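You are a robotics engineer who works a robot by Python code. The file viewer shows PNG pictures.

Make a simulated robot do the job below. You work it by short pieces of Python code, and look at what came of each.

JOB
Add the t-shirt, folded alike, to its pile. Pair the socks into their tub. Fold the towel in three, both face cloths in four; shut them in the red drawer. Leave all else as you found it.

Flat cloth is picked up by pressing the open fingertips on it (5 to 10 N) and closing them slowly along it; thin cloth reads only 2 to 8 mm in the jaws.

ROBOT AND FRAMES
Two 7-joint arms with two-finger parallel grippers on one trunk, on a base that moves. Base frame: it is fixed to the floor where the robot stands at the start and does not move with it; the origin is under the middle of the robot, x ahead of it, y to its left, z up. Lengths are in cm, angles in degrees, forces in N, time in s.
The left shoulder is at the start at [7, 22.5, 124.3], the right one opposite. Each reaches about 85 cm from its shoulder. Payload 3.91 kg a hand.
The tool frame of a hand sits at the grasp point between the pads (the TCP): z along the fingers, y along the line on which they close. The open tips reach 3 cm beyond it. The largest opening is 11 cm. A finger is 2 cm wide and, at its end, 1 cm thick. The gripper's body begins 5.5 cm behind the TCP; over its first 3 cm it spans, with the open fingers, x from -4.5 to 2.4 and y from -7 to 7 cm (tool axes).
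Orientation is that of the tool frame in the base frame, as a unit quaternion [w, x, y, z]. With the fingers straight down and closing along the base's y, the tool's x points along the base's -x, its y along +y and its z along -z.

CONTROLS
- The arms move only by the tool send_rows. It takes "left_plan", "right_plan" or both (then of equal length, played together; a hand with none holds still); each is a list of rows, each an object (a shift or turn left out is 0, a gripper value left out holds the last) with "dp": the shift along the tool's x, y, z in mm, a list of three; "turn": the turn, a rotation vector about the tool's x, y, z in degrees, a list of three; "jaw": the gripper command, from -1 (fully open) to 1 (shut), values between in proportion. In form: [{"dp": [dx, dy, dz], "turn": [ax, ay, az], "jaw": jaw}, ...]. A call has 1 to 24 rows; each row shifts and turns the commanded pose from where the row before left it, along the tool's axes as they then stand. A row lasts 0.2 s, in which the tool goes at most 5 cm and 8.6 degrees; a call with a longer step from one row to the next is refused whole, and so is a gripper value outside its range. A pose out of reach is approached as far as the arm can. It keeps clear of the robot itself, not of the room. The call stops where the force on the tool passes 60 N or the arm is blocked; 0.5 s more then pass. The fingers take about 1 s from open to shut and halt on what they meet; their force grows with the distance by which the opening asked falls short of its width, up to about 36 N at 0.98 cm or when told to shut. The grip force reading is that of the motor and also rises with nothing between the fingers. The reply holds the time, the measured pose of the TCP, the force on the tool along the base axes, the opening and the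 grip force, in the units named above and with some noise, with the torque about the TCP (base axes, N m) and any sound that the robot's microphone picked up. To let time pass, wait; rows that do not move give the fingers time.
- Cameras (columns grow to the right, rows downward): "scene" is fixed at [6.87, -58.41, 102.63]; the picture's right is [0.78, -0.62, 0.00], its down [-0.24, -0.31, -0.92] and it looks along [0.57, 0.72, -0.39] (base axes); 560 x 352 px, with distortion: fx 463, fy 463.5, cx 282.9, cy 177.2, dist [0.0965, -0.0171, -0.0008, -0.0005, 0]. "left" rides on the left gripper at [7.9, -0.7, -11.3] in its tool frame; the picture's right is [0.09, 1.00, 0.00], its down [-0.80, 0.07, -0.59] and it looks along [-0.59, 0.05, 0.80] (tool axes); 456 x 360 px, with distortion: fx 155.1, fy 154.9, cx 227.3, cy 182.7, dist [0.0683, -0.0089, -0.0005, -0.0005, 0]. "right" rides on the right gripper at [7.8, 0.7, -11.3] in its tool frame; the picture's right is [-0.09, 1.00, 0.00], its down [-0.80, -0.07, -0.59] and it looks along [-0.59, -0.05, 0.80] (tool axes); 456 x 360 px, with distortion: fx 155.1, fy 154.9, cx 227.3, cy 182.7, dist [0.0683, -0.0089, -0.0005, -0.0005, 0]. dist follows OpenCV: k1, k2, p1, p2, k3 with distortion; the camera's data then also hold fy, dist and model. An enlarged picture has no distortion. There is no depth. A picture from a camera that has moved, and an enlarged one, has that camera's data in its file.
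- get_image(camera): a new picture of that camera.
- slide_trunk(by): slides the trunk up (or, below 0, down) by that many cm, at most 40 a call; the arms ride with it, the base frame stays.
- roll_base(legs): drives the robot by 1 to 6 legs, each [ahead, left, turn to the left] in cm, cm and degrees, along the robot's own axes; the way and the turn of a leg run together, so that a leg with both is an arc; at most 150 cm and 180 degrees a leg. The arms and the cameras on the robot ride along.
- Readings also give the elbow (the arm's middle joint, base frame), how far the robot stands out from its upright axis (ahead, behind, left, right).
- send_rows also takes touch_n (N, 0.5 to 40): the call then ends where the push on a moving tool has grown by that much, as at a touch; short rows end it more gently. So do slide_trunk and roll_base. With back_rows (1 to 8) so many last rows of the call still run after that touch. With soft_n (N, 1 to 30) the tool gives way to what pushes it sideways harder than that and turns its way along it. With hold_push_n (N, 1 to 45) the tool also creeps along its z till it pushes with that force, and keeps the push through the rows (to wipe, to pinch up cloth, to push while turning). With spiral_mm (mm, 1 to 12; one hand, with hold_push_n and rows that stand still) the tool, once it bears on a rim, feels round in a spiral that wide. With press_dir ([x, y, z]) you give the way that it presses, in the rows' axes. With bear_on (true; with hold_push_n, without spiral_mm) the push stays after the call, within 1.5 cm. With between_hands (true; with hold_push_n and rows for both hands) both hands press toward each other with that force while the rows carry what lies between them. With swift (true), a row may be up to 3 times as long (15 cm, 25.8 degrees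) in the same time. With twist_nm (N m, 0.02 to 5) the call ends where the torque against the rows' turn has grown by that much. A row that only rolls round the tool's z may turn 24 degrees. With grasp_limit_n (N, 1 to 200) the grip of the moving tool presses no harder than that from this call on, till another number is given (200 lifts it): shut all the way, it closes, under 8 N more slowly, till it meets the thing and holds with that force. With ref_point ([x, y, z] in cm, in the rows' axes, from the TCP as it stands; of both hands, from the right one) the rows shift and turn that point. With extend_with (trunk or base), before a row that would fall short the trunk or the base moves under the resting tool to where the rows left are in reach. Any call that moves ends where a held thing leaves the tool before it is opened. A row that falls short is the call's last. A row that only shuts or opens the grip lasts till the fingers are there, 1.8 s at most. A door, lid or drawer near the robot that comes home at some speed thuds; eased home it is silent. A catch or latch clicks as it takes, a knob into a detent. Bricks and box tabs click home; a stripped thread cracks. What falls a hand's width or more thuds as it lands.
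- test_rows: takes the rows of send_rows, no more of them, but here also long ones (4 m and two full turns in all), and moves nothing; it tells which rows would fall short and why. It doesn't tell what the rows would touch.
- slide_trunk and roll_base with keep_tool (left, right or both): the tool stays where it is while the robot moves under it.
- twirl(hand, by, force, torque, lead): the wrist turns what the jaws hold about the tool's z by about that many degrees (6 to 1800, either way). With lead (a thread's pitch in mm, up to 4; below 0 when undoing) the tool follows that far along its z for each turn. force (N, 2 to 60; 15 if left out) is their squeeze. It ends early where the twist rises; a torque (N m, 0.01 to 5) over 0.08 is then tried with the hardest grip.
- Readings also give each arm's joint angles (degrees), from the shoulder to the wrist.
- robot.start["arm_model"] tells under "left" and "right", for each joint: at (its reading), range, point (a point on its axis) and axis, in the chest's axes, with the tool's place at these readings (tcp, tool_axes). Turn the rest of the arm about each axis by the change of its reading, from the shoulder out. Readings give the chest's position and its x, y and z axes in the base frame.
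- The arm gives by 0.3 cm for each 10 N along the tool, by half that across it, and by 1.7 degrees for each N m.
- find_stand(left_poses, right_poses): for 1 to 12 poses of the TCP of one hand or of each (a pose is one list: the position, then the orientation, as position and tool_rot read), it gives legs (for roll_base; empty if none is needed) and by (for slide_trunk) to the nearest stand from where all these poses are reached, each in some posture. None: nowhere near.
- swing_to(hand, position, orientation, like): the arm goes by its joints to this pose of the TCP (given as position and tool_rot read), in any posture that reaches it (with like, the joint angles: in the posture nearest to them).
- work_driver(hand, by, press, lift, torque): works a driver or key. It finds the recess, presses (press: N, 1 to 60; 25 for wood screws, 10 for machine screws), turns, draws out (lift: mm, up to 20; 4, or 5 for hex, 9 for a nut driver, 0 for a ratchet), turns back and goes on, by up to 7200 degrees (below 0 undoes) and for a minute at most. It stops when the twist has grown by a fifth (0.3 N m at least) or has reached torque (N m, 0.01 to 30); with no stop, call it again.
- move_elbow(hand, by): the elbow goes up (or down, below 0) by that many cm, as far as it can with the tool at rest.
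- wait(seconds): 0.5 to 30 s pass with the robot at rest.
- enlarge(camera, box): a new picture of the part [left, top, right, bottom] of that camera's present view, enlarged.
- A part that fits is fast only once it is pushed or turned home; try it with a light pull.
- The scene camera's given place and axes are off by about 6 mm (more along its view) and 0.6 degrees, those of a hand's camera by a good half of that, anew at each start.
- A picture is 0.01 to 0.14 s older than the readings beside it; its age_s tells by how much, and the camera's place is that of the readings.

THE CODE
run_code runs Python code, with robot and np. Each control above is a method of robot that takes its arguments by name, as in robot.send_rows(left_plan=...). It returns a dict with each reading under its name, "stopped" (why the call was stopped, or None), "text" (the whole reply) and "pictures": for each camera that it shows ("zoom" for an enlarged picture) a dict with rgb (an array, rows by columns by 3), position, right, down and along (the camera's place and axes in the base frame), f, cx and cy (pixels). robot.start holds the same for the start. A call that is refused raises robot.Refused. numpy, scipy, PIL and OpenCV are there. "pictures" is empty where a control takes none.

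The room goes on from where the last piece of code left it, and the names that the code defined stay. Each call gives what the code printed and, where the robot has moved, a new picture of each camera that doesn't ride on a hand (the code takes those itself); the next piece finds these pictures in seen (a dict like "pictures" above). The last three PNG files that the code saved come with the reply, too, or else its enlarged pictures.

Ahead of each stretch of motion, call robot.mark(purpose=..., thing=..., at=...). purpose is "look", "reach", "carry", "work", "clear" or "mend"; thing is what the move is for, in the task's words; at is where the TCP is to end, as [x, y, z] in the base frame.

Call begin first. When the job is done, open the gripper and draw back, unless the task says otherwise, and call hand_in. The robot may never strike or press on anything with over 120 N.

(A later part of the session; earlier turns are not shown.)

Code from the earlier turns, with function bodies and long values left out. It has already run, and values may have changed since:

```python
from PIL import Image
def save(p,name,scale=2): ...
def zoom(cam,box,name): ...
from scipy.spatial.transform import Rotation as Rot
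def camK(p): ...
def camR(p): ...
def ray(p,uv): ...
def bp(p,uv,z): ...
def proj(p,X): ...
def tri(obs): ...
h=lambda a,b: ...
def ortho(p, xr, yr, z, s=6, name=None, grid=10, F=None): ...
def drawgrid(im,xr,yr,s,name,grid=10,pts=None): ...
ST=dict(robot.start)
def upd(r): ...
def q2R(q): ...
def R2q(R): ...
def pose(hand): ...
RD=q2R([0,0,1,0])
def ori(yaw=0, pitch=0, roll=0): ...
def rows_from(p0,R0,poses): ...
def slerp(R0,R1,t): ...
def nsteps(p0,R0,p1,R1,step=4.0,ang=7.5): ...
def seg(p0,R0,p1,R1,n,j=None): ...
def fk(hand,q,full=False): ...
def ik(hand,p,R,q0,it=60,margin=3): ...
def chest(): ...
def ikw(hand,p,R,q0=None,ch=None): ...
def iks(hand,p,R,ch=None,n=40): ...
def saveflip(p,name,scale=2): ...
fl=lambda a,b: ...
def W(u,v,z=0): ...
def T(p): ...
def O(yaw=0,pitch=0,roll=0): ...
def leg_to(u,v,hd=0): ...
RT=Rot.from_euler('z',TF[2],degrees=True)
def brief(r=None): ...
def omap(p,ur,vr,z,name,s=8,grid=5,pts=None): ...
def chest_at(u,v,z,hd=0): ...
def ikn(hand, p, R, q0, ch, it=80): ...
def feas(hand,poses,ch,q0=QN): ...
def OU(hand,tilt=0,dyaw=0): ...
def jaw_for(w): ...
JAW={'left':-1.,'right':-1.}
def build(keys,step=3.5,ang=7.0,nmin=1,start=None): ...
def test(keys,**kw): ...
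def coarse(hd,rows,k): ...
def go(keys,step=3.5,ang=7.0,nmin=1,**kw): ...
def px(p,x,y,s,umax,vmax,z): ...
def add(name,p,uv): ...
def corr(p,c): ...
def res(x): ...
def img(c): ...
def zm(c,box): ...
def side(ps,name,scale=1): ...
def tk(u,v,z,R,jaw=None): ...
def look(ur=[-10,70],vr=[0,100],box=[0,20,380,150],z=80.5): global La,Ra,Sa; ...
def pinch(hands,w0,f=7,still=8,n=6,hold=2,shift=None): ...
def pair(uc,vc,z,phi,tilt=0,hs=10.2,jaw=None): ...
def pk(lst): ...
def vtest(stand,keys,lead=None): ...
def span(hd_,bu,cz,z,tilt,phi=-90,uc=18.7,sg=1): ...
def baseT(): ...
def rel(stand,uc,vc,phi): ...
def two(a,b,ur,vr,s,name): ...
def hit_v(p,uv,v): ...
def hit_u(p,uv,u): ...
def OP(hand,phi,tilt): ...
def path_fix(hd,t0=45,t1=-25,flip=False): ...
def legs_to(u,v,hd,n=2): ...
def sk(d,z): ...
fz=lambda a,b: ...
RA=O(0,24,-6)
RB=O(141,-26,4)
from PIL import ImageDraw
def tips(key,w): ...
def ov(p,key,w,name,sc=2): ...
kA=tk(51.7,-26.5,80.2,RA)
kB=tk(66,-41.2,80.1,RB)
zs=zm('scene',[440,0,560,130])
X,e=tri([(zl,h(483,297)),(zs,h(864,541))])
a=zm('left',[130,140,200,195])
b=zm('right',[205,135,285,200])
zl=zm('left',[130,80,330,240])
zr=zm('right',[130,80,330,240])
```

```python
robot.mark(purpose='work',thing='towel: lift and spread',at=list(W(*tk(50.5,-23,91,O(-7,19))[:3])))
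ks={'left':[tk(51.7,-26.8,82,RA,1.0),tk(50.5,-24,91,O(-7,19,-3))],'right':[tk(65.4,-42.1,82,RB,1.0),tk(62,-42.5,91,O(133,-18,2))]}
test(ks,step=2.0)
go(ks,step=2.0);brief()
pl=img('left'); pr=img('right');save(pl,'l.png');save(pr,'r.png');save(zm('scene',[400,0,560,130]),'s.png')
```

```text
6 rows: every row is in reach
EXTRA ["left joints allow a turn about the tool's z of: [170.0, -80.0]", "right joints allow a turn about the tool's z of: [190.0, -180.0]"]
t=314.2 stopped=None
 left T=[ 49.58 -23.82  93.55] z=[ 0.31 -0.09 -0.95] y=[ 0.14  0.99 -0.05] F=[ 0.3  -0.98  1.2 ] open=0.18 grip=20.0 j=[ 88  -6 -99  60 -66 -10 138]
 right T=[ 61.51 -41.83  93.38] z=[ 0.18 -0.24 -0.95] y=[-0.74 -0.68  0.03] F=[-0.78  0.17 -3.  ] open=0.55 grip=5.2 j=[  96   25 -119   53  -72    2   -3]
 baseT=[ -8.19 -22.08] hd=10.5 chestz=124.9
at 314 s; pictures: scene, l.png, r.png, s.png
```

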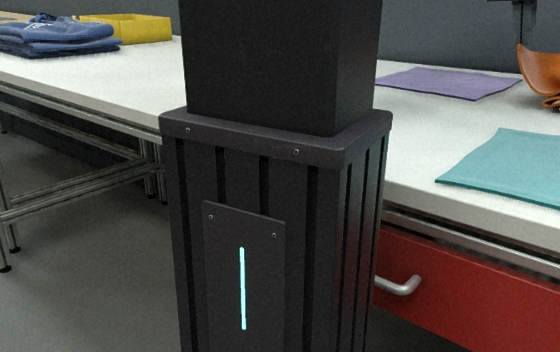

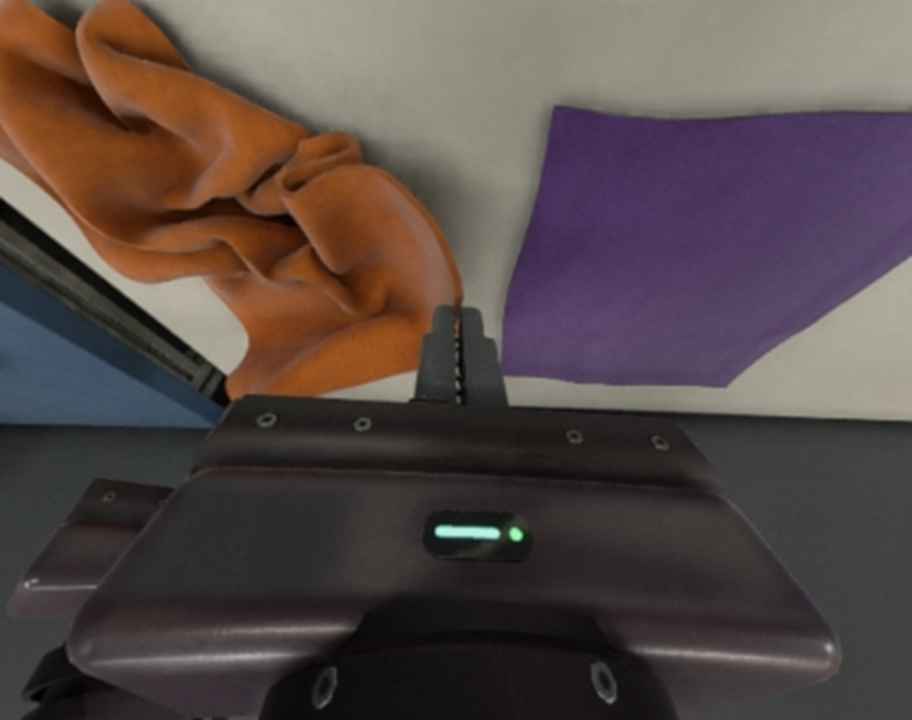

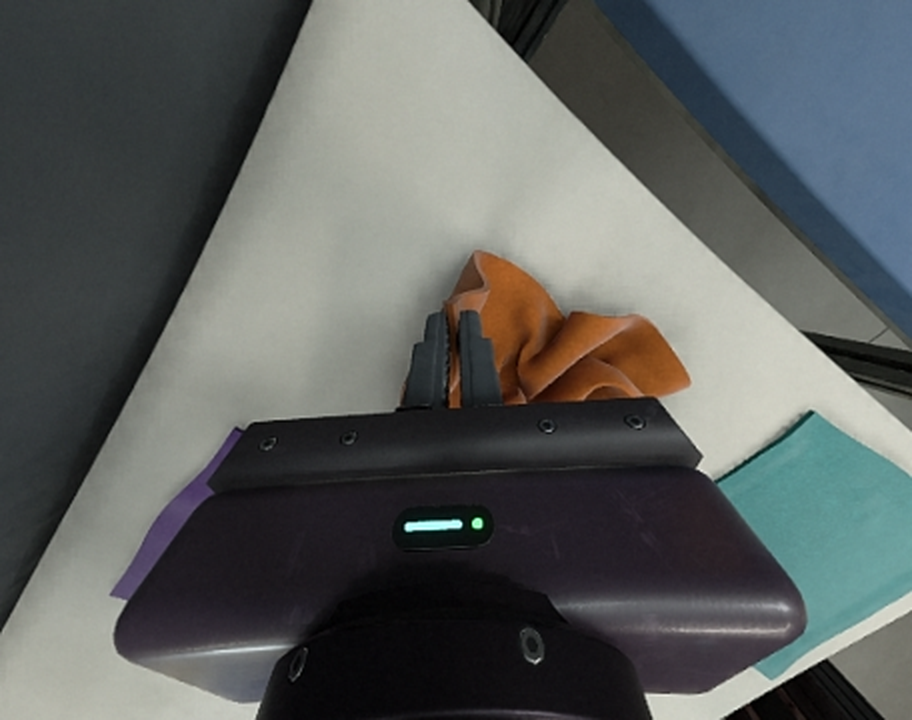

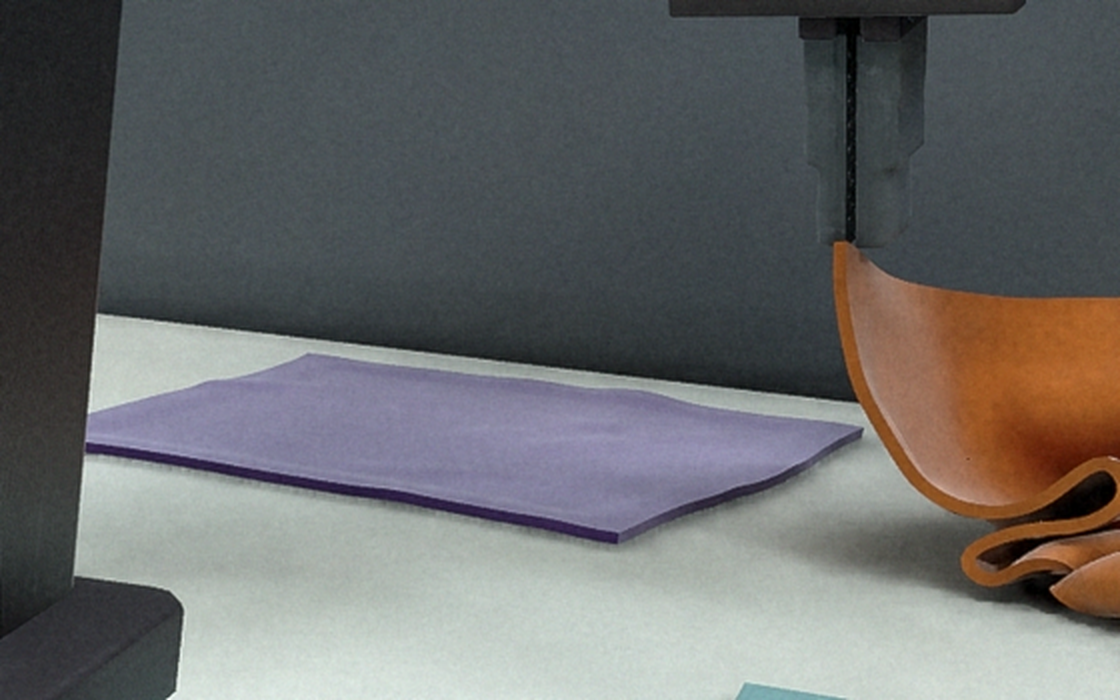

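```python
print(JAW); print({k:v for k,v in ST.items() if 'grip' in k or 'open' in k})
a=zm('right',[190,110,270,210]);b=zm('left',[190,120,270,210]);side([a],'r.png',2);side([b],'l.png',2)
print(a['rgb'].shape)
```

```text
{'left': 1.0, 'right': 1.0}
{'left_opening': 0.18, 'right_opening': 0.55}
(360, 456, 3)
at 314 s; pictures: r.png, l.png
```

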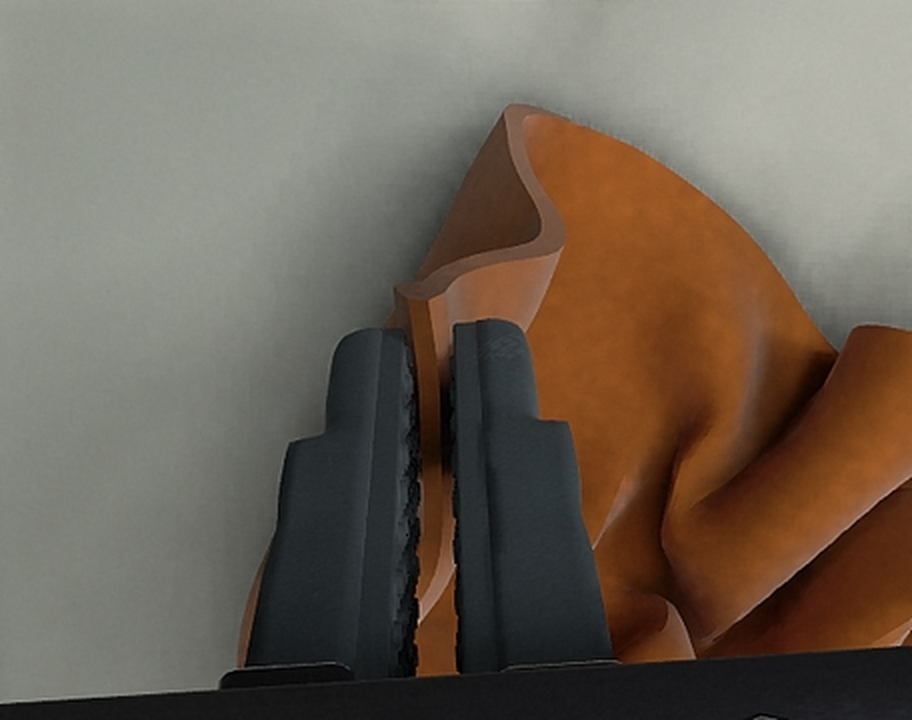

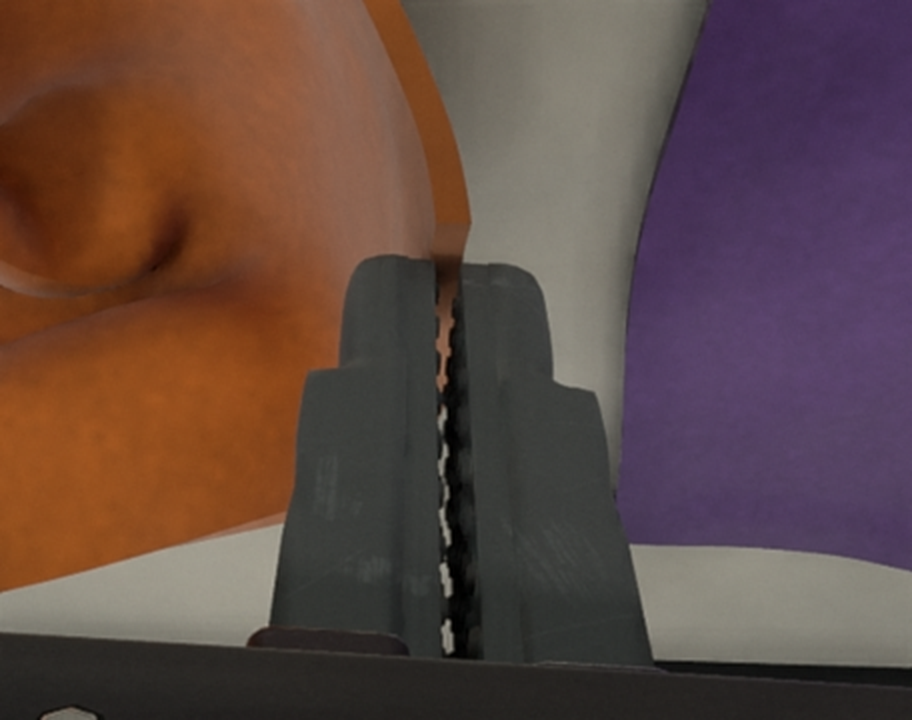

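```python
def OY(yaw,tilt,phi=0): # yaw about own axis, then tilt toward direction phi
    Rp=Rot.from_euler('z',phi,degrees=True)
    return RT*Rp*Rot.from_euler('y',-tilt,degrees=True)*Rp.inv()*Rot.from_euler('z',yaw,degrees=True)*RD
ks={'left':[tk(49,-23.5,99,OY(-40,24,-5)),tk(47,-23.5,108,OY(-72,35,0))],'right':[tk(57,-45,99,OY(115,22,-25)),tk(50,-47.3,108,OY(97,35,-5))]}
test(ks,step=2.5,ang=6)
ks={'left':[tk(49,-23.5,99,OY(-40,24,-5)),tk(47,-23.5,108,OY(-72,35,0)),tk(46,-23.5,120,OY(-90,55,0)),tk(46,-23.5,128,OY(-90,70,0))],'right':[tk(57,-45,99,OY(115,22,-25)),tk(50,-47.3,108,OY(97,35,-5)),tk(46,-48.5,120,OY(90,55,0)),tk(46,-48.5,128,OY(90,70,0))]}
test(ks,step=2.5,ang=6)
```

```text
12 rows: every row is in reach
20 rows: every row is in reach
at 314 s; pictures: scene
```

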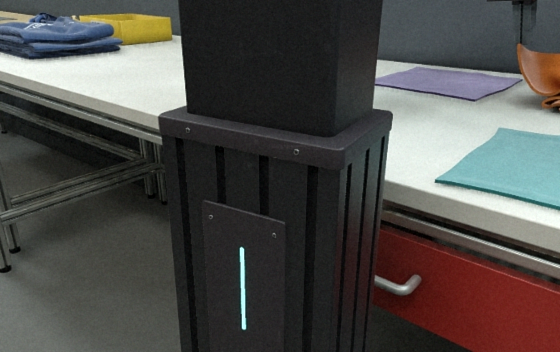

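```python
robot.mark(purpose='work',thing='towel: lift and spread',at=list(W(*tk(47,-23.5,108,OY(-72,35,0))[:3])))
ks={'left':[tk(49,-23.5,99,OY(-40,24,-5)),tk(47,-23.5,108,OY(-72,35,0))],'right':[tk(57,-45,99,OY(115,22,-25)),tk(50,-47.3,108,OY(97,35,-5))]}
out,_=build(ks,2.5,6)
out['right'][0]['jaw']=1.0
r=upd(robot.send_rows(left_plan=out['left'],right_plan=out['right']));brief()
pl=img('left'); pr=img('right');save(pl,'l.png');save(pr,'r.png');save(zm('scene',[400,0,560,130]),'s.png')
```

```text
t=315.2 stopped=stopped in row 3 (left hand): the held thing left the tool; the commanded pose is now the measured one
 left T=[ 49.03 -23.54  96.6 ] z=[ 0.34 -0.06 -0.94] y=[0.33 0.94 0.05] F=[ 0.13 -0.34  0.2 ] open=0.00 grip=5.7 j=[  92   -6 -100   65  -69  -10  130]
 right T=[ 59.63 -42.73  96.6 ] z=[ 0.24 -0.21 -0.95] y=[-0.8  -0.6  -0.07] F=[-0.54  2.26 -1.4 ] open=0.55 grip=5.3 j=[ 101   35 -116   68  -73   -4    7]
 baseT=[ -8.19 -22.08] hd=10.5 chestz=124.9
at 316 s; pictures: scene, l.png, r.png, s.png
```

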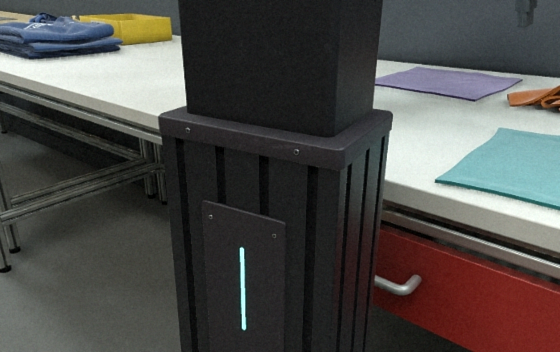

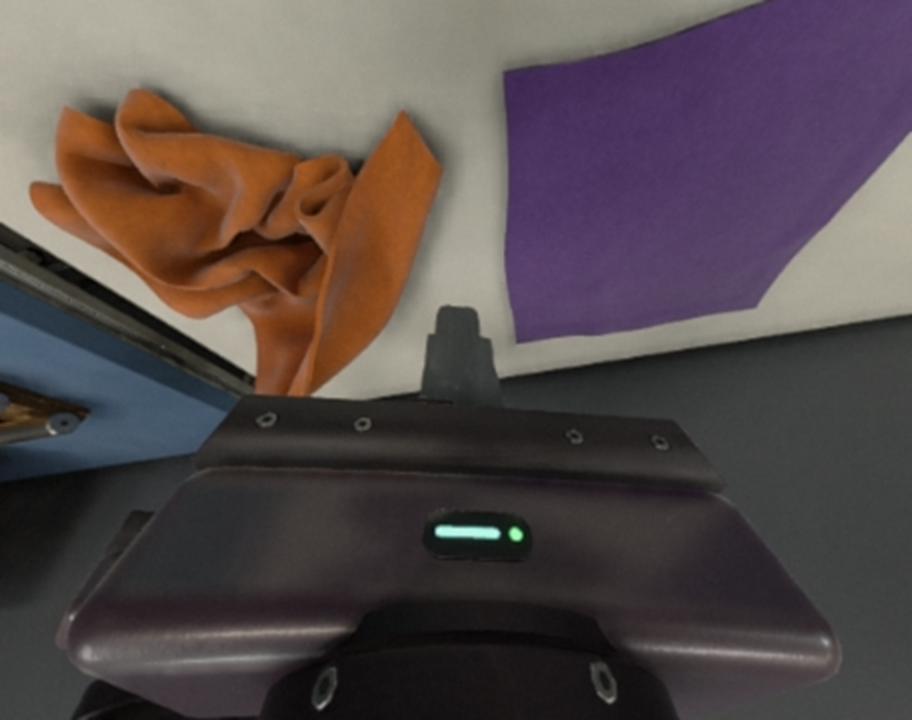

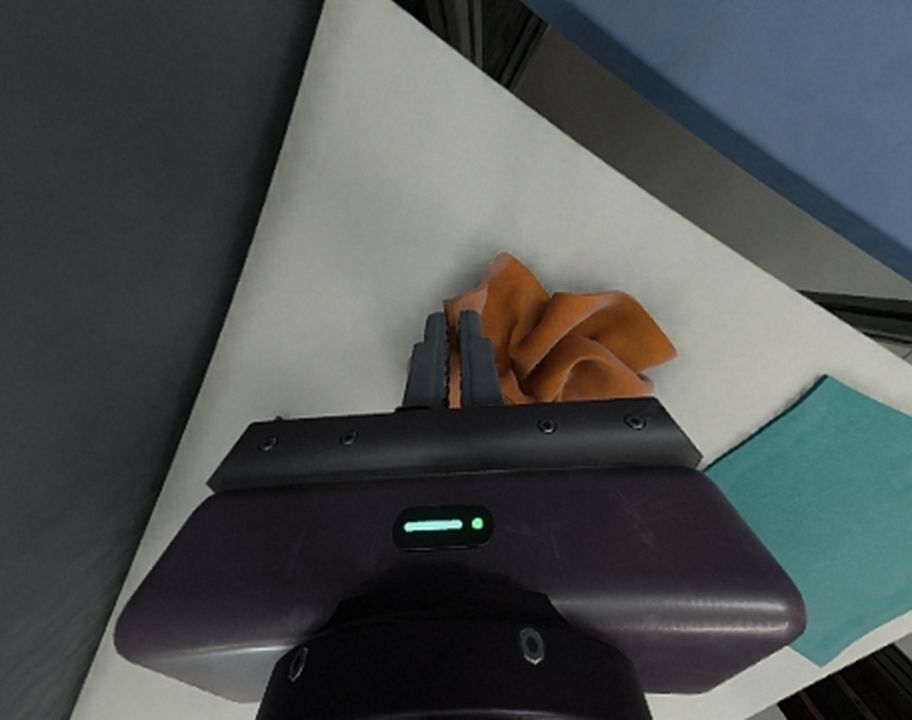

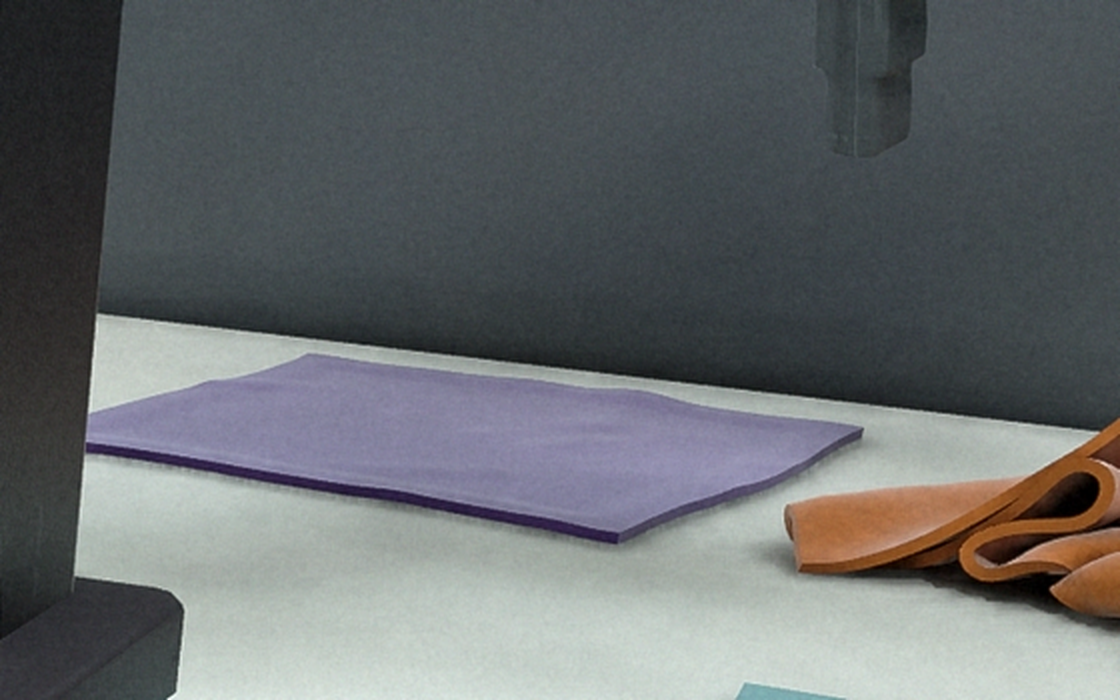

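```python
zl=zm('left',[140,35,260,130]);zs=zm('scene',[480,60,560,115]);save(zl,'l.png');save(zs,'s.png')
omap(pl,[35,70],[-55,-15],81,'o.png',s=18,grid=5)
```

```text
at 316 s; pictures: l.png, s.png, o.png
```

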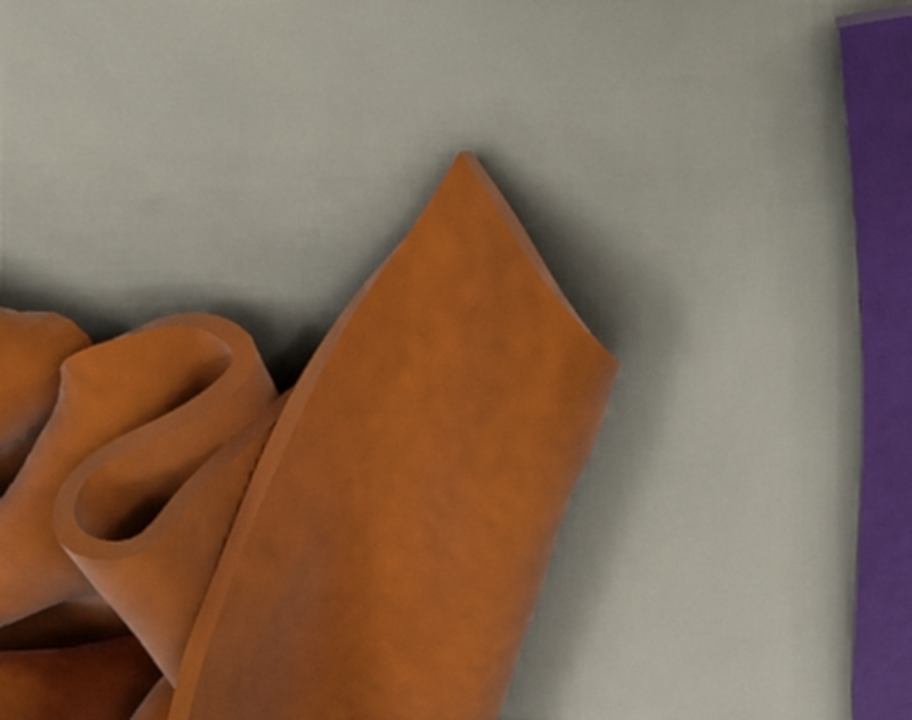

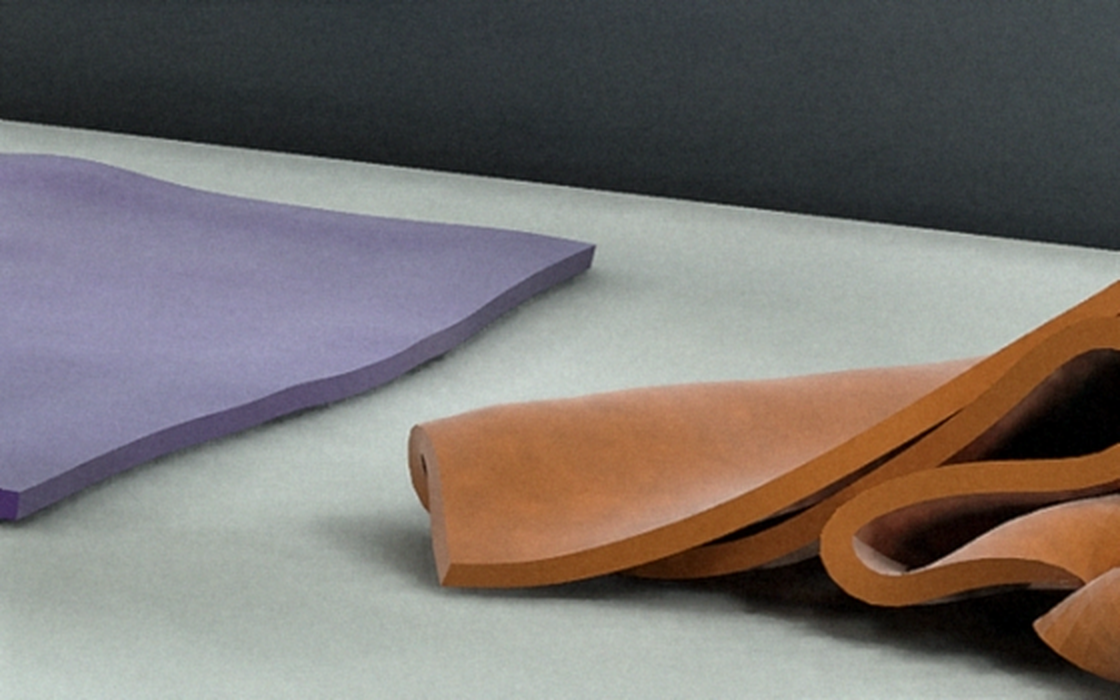

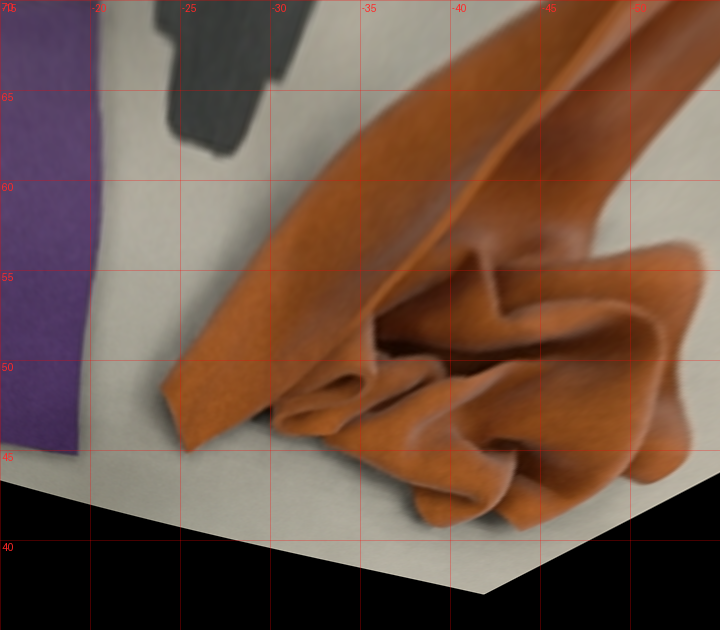

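```python
X,e=tri([(zl,h(466,152)),(zs,h(448,565))]);print(T(X),e)
X,e=tri([(zl,h(616,360)),(zs,h(425,425))]);print(T(X),e)
for lean in(0,6,12):
    RA=RT*Rot.from_euler('x',-lean,degrees=True)*RT.inv()*OU('left',7)
    print(lean,RT.inv().apply(RA.apply([0,0,1])).round(2))
    test({'left':[tk(45.8,-26,86,RA,jaw_for(3.8)),tk(45.8,-26,80.2,RA),tk(47.7,-26,80.2,RA)]},step=2.5,ang=7)
```

```text
[ 45.2  -25.65  80.23] [6.2, 7.4]
[ 48.45 -24.05  81.5 ] [8.2, 10.4]
0 [ 0.12  0.   -0.99]
14 rows: left hand would fall short: row 13, 14 (row 13: the arm would meet the robot's body; short by 1.2 cm and 0.0 degrees; the last pose is in reach with the trunk moved by -15.0 cm; with extend_with the robot looks for a place from which the rows are in reach)
6 [ 0.12 -0.1  -0.99]
14 rows: every row is in reach
12 [ 0.12 -0.21 -0.97]
13 rows: every row is in reach
at 316 s; pictures: scene
```

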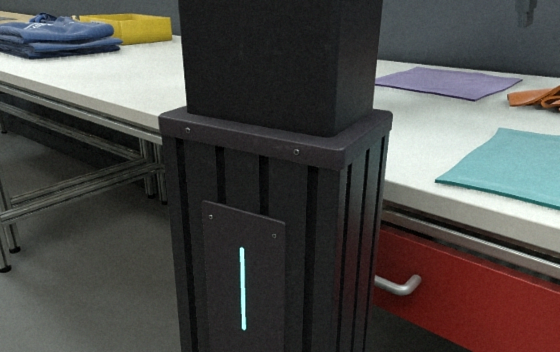

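```python
RA=RT*Rot.from_euler('x',-7,degrees=True)*RT.inv()*OU('left',7)
robot.mark(purpose='mend',thing='towel corner that slipped',at=list(W(*tk(45.8,-26,80.4,RA)[:3])))
go({'left':[tk(46.5,-25,88,slerp(pose('left')[1],RA,.8) if False else RA,jaw_for(3.8)),tk(45.7,-26,83.3,RA)]},step=2.5,ang=8);brief()
zl=zm('left',[150,90,310,220]);ov(zl,tk(45.8,-26,80.4,RA),3.8,'l.png');save(zm('scene',[480,60,560,115]),'s.png')
```

```text
EXTRA ["left joints allow a turn about the tool's z of: [80.0, -150.0]"]
t=319.3 stopped=None
 left T=[ 45.29 -25.73  86.29] z=[ 0.12 -0.12 -0.99] y=[0.99 0.02 0.12] F=[-0.86  1.72  1.  ] open=3.81 grip=0.0 j=[  89  -14 -118   56  -56   10   65]
 right T=[ 59.55 -42.82  96.59] z=[ 0.24 -0.21 -0.95] y=[-0.8  -0.6  -0.07] F=[-0.35  1.71 -0.8 ] open=0.55 grip=4.7 j=[ 101   35 -116   68  -73   -4    7]
 baseT=[ -8.19 -22.08] hd=10.5 chestz=124.8
at 319 s; pictures: scene, l.png, s.png
```

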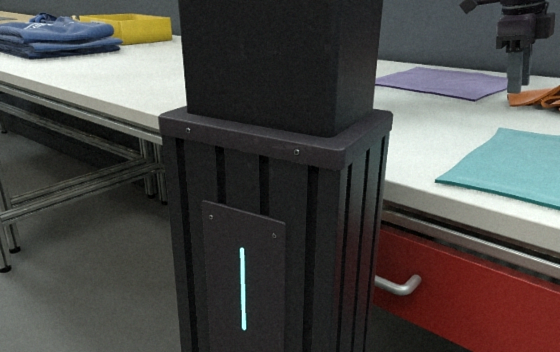

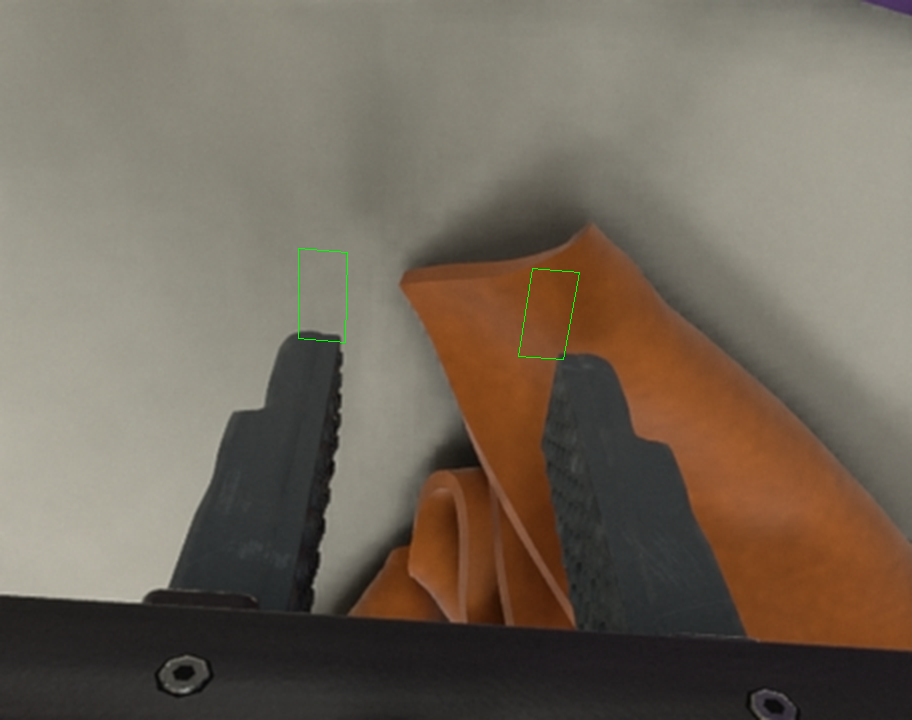

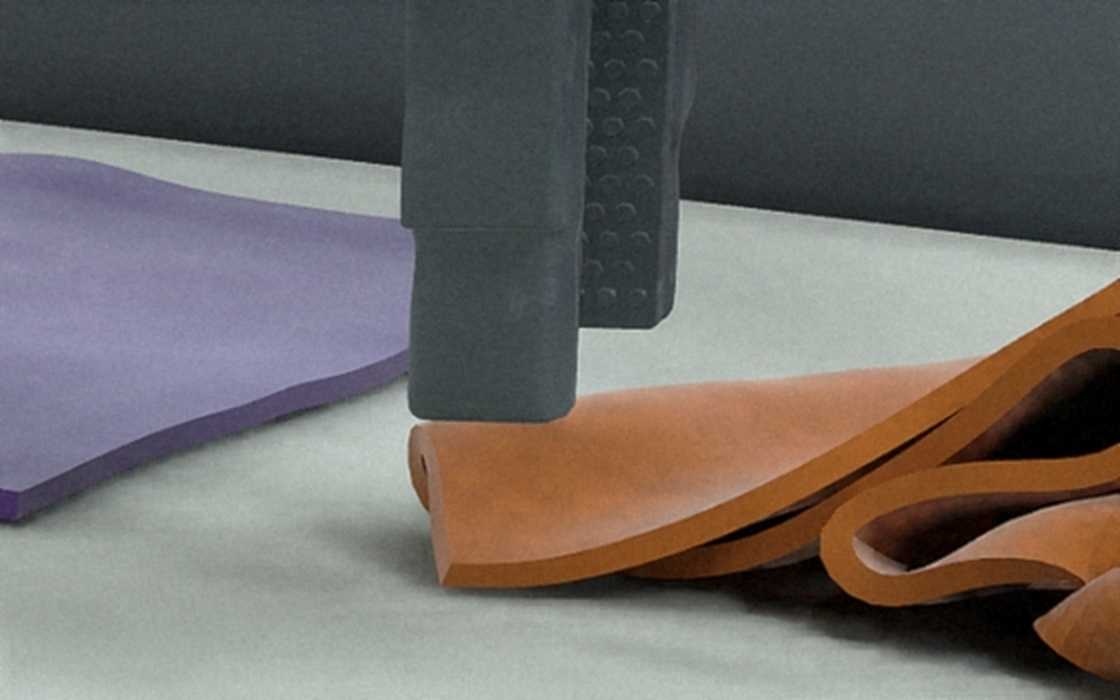

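```python
go({'left':[tk(45.85,-26.0,81.0,RA)]},step=1.3)
r=upd(robot.send_rows(left_plan=[{'dp':[0,0,0]}]*5,hold_push_n=8));brief()
def tipT(hd):
    p,R=pose(hd);return T(p+R.apply([0,0,3.]))
print(tipT('left'))
zl=zm('left',[150,90,310,220]);save(zl,'l.png');save(zm('scene',[480,60,560,115]),'s.png')
```

```text
EXTRA ["left joints allow a turn about the tool's z of: [70.0, -160.0]"]
t=321.3 stopped=None
 left T=[ 45.56 -25.77  83.49] z=[ 0.13 -0.12 -0.98] y=[0.99 0.02 0.12] F=[0.01 1.02 4.1 ] open=3.81 grip=0.0 j=[  85  -16 -120   52  -54   10   63]
 right T=[ 59.6  -42.74  96.66] z=[ 0.24 -0.21 -0.95] y=[-0.8  -0.6  -0.07] F=[-0.67  1.17 -0.3 ] open=0.55 grip=5.3 j=[ 101   35 -116   68  -73   -3    7]
 baseT=[ -8.19 -22.08] hd=10.5 chestz=124.8
[ 45.93 -26.13  80.54]
at 321 s; pictures: scene, l.png, s.png
```

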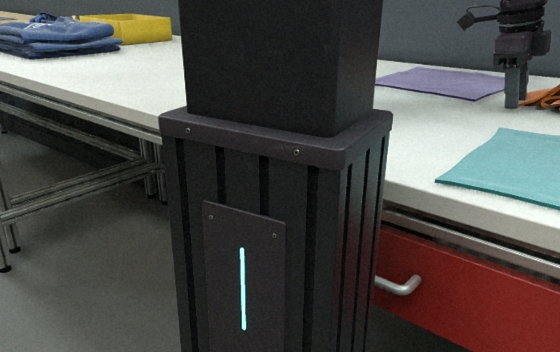

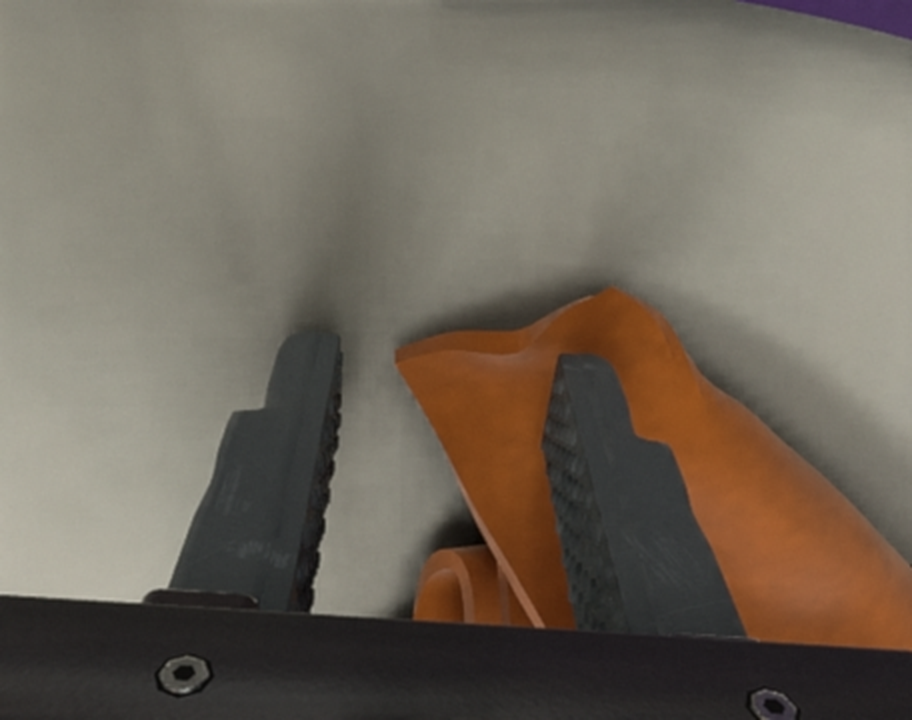

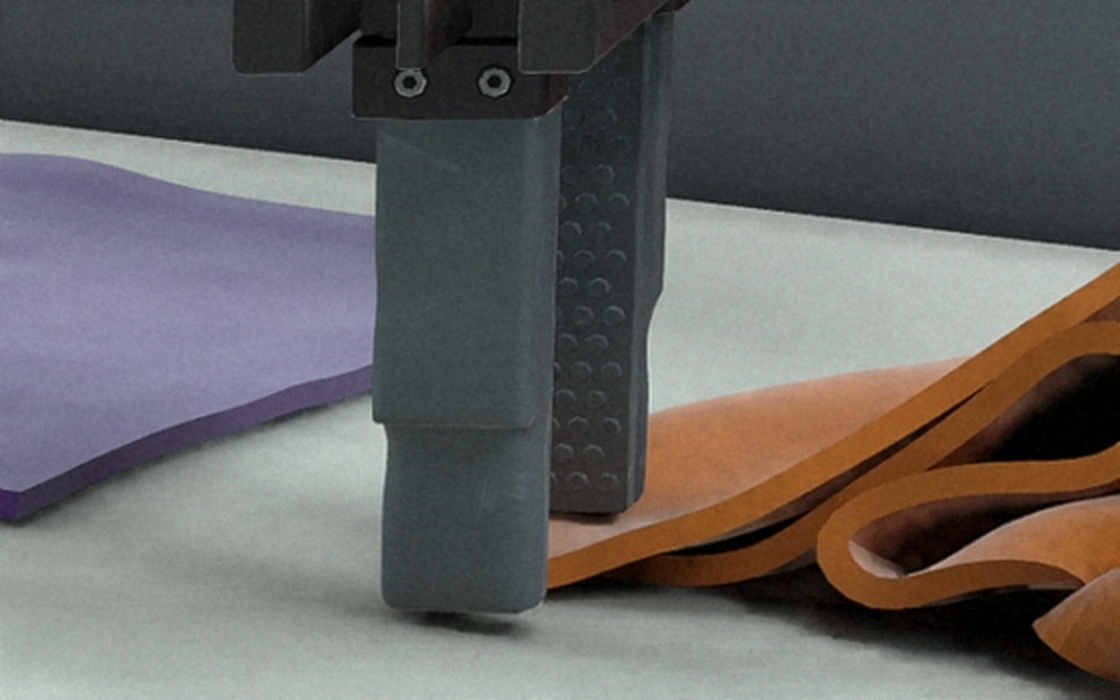

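```python
pinch(['left'],3.8,f=8,still=2,n=7,shift={'left':(1.7,0)})
zl=zm('left',[170,110,290,220]);save(zl,'l.png');save(zm('scene',[480,60,560,115]),'s.png')
```

```text
[]
t=324.4 stopped=None
 left T=[ 47.29 -25.85  83.48] z=[ 0.13 -0.12 -0.98] y=[0.99 0.01 0.13] F=[-1.7  -0.76  6.2 ] open=0.66 grip=4.7 j=[  84  -19 -121   44  -54   13   60]
 right T=[ 59.57 -42.79  96.65] z=[ 0.24 -0.21 -0.95] y=[-0.8  -0.6  -0.07] F=[-0.46  1.22 -0.2 ] open=0.55 grip=5.0 j=[ 101   35 -116   68  -73   -3    7]
 baseT=[ -8.2  -22.08] hd=10.5 chestz=124.8
at 324 s; pictures: scene, l.png, s.png
```

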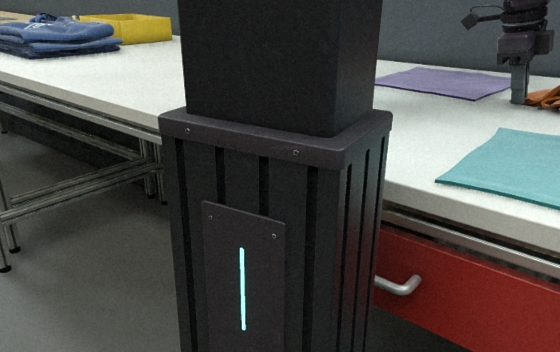

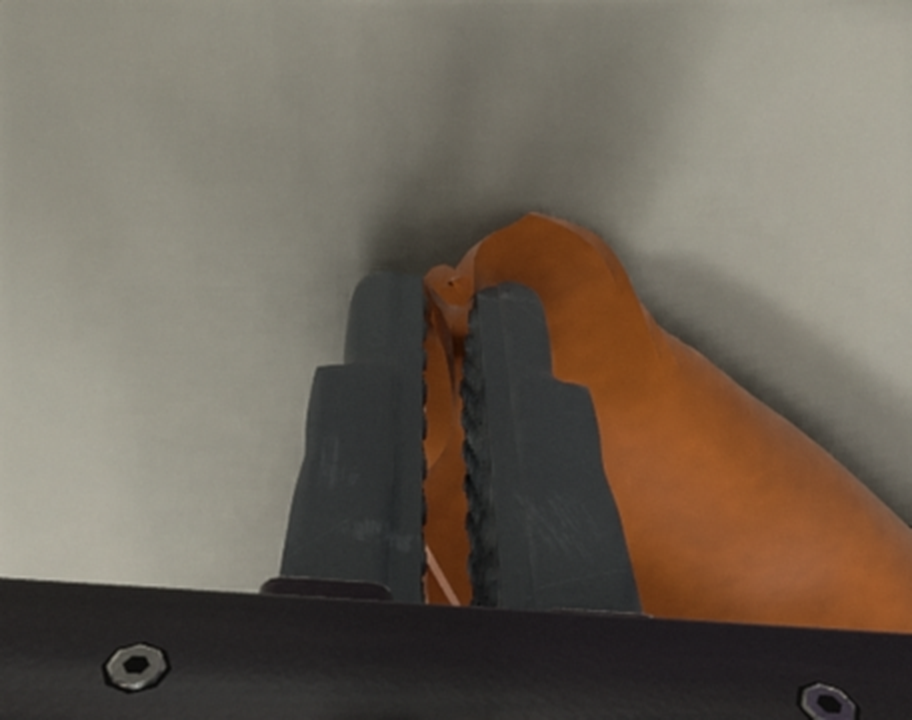

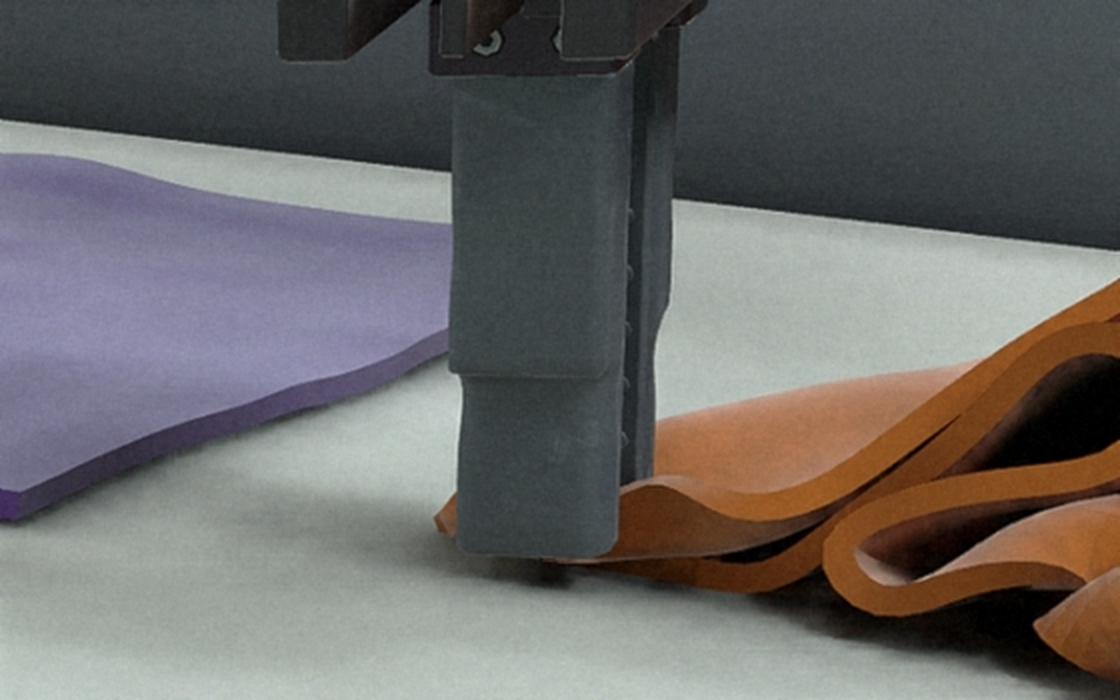

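```python
robot.mark(purpose='work',thing='towel: lift and spread',at=list(W(*tk(47,-23.5,108,OY(-85,35,0))[:3])))
ks={'left':[tk(47.8,-25.8,86,OY(-88,12,-25)),tk(48,-24,98,OY(-85,24,-10)),tk(47,-23.5,108,OY(-85,35,0))],'right':[tk(59.6,-43.7,94.5,OY(124,19,-38)),tk(56,-45.5,99,OY(112,24,-25)),tk(50,-47.3,108,OY(97,35,-5))]}
if 'every' in test(ks,step=2.5,ang=6):
    go(ks,step=2.5,ang=6);brief()
pl=img('left'); pr=img('right');save(pl,'l.png');save(pr,'r.png');save(zm('scene',[400,0,560,130]),'s.png')
```

```text
12 rows: every row is in reach
EXTRA ["left joints allow a turn about the tool's z of: [160.0, -90.0]", "right joints allow a turn about the tool's z of: [120.0, -220.0]"]
t=328.0 stopped=None
 left T=[ 45.33 -23.46 110.25] z=[ 0.57 -0.   -0.82] y=[0.82 0.08 0.57] F=[2.62 0.77 2.3 ] open=0.35 grip=35.9 j=[ 116   -2 -102   89  -72   -9   86]
 right T=[ 48.25 -47.17 110.4 ] z=[ 0.57 -0.05 -0.82] y=[-0.82 -0.14 -0.56] F=[ 2.17 -0.87 -0.3 ] open=0.53 grip=4.7 j=[ 116   75 -102  119  -80  -18   45]
 baseT=[ -8.19 -22.08] hd=10.5 chestz=124.8
at 329 s; pictures: scene, l.png, r.png, s.png
```

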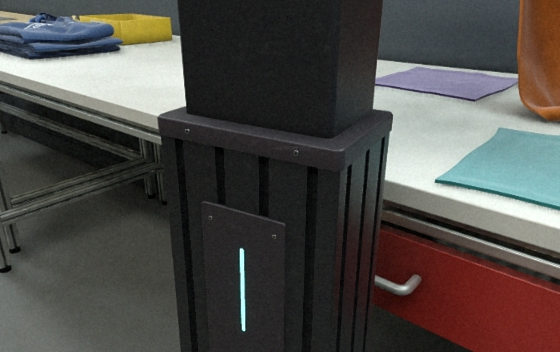

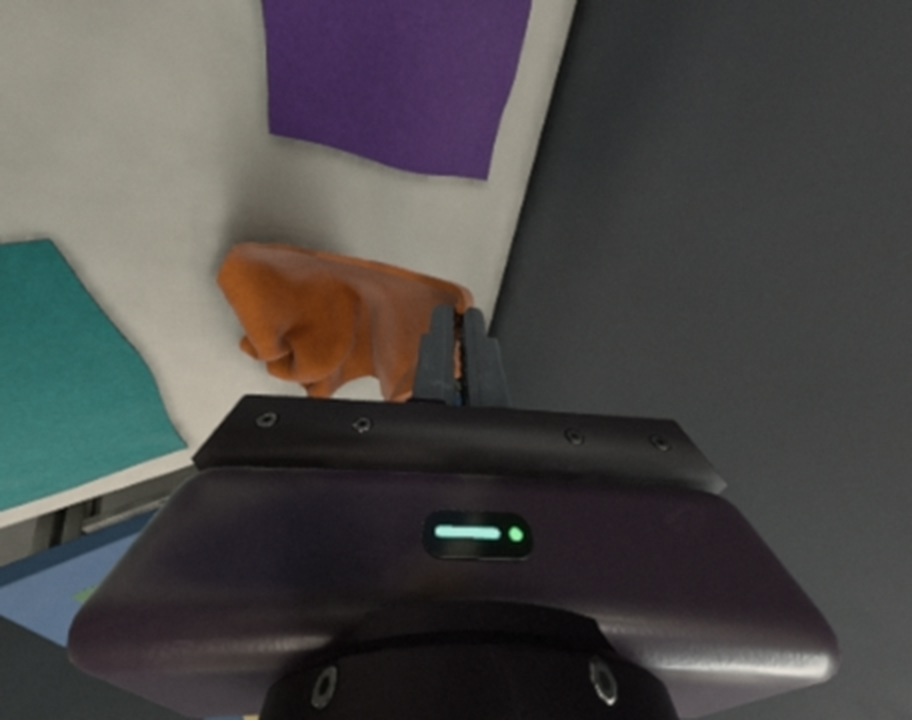

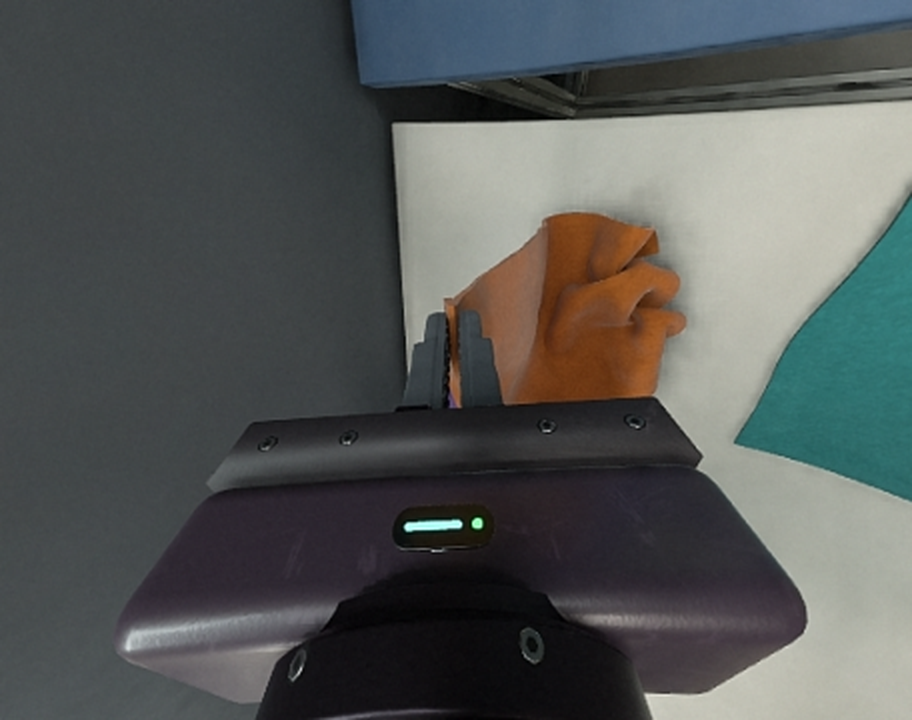

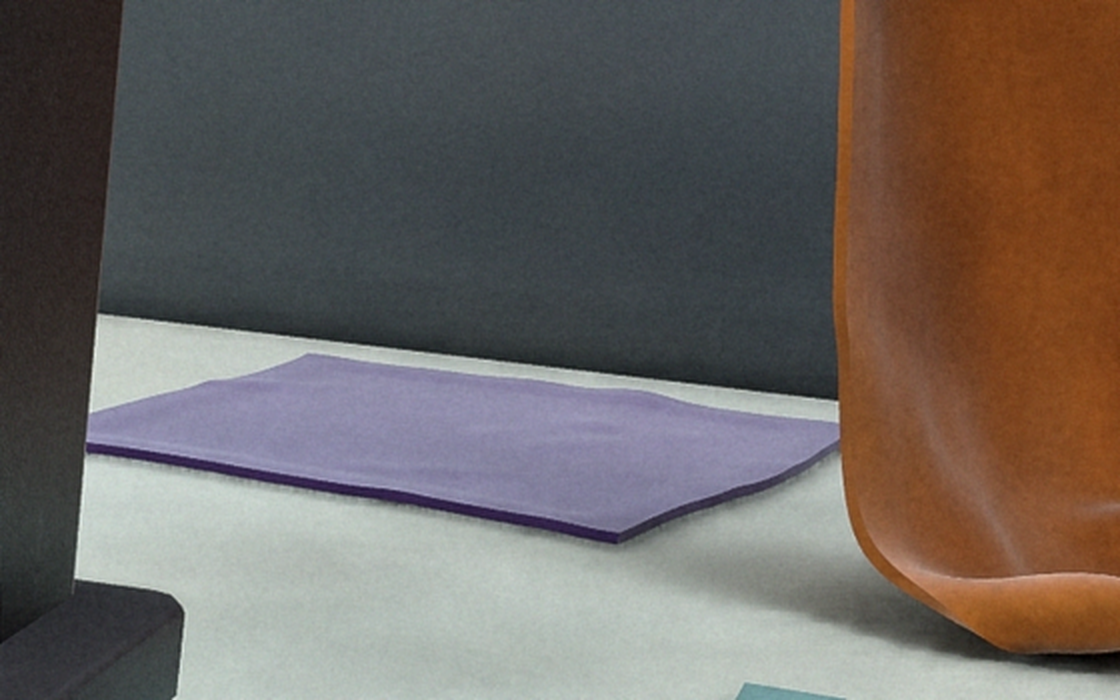

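```python
robot.mark(purpose='work',thing='towel: lift till it hangs free',at=list(W(*pair(46,-36,138,0,55,13)['left'][:3])))
ks=pk([pair(46,-36,119,0,55,13)])
if 'every' in test(ks,step=2.5,ang=6):
    go(ks,step=2.5,ang=6)
    r=upd(robot.slide_trunk(by=19));print(r['stopped']);brief()
pl=img('left'); pr=img('right');save(pl,'l.png');save(pr,'r.png');save(zm('scene',[400,0,560,130]),'s.png')
```

```text
5 rows: every row is in reach
EXTRA ["left joints allow a turn about the tool's z of: [200.0, -80.0]", "right joints allow a turn about the tool's z of: [120.0, -220.0]"]
None
t=334.8 stopped=None
 left T=[ 43.51 -22.96 139.74] z=[ 0.82  0.   -0.58] y=[0.58 0.   0.82] F=[-0.47  0.2   1.1 ] open=0.35 grip=36.1 j=[ 134    0 -104  104  -70  -15   95]
 right T=[ 43.51 -48.99 139.75] z=[ 0.82  0.   -0.57] y=[-0.57 -0.   -0.82] F=[ 0.08  1.82 -3.1 ] open=0.53 grip=5.1 j=[132  92 -97 137 -82 -21  51]
 baseT=[ -8.19 -22.08] hd=10.5 chestz=143.9
at 336 s; pictures: scene, l.png, r.png, s.png
```

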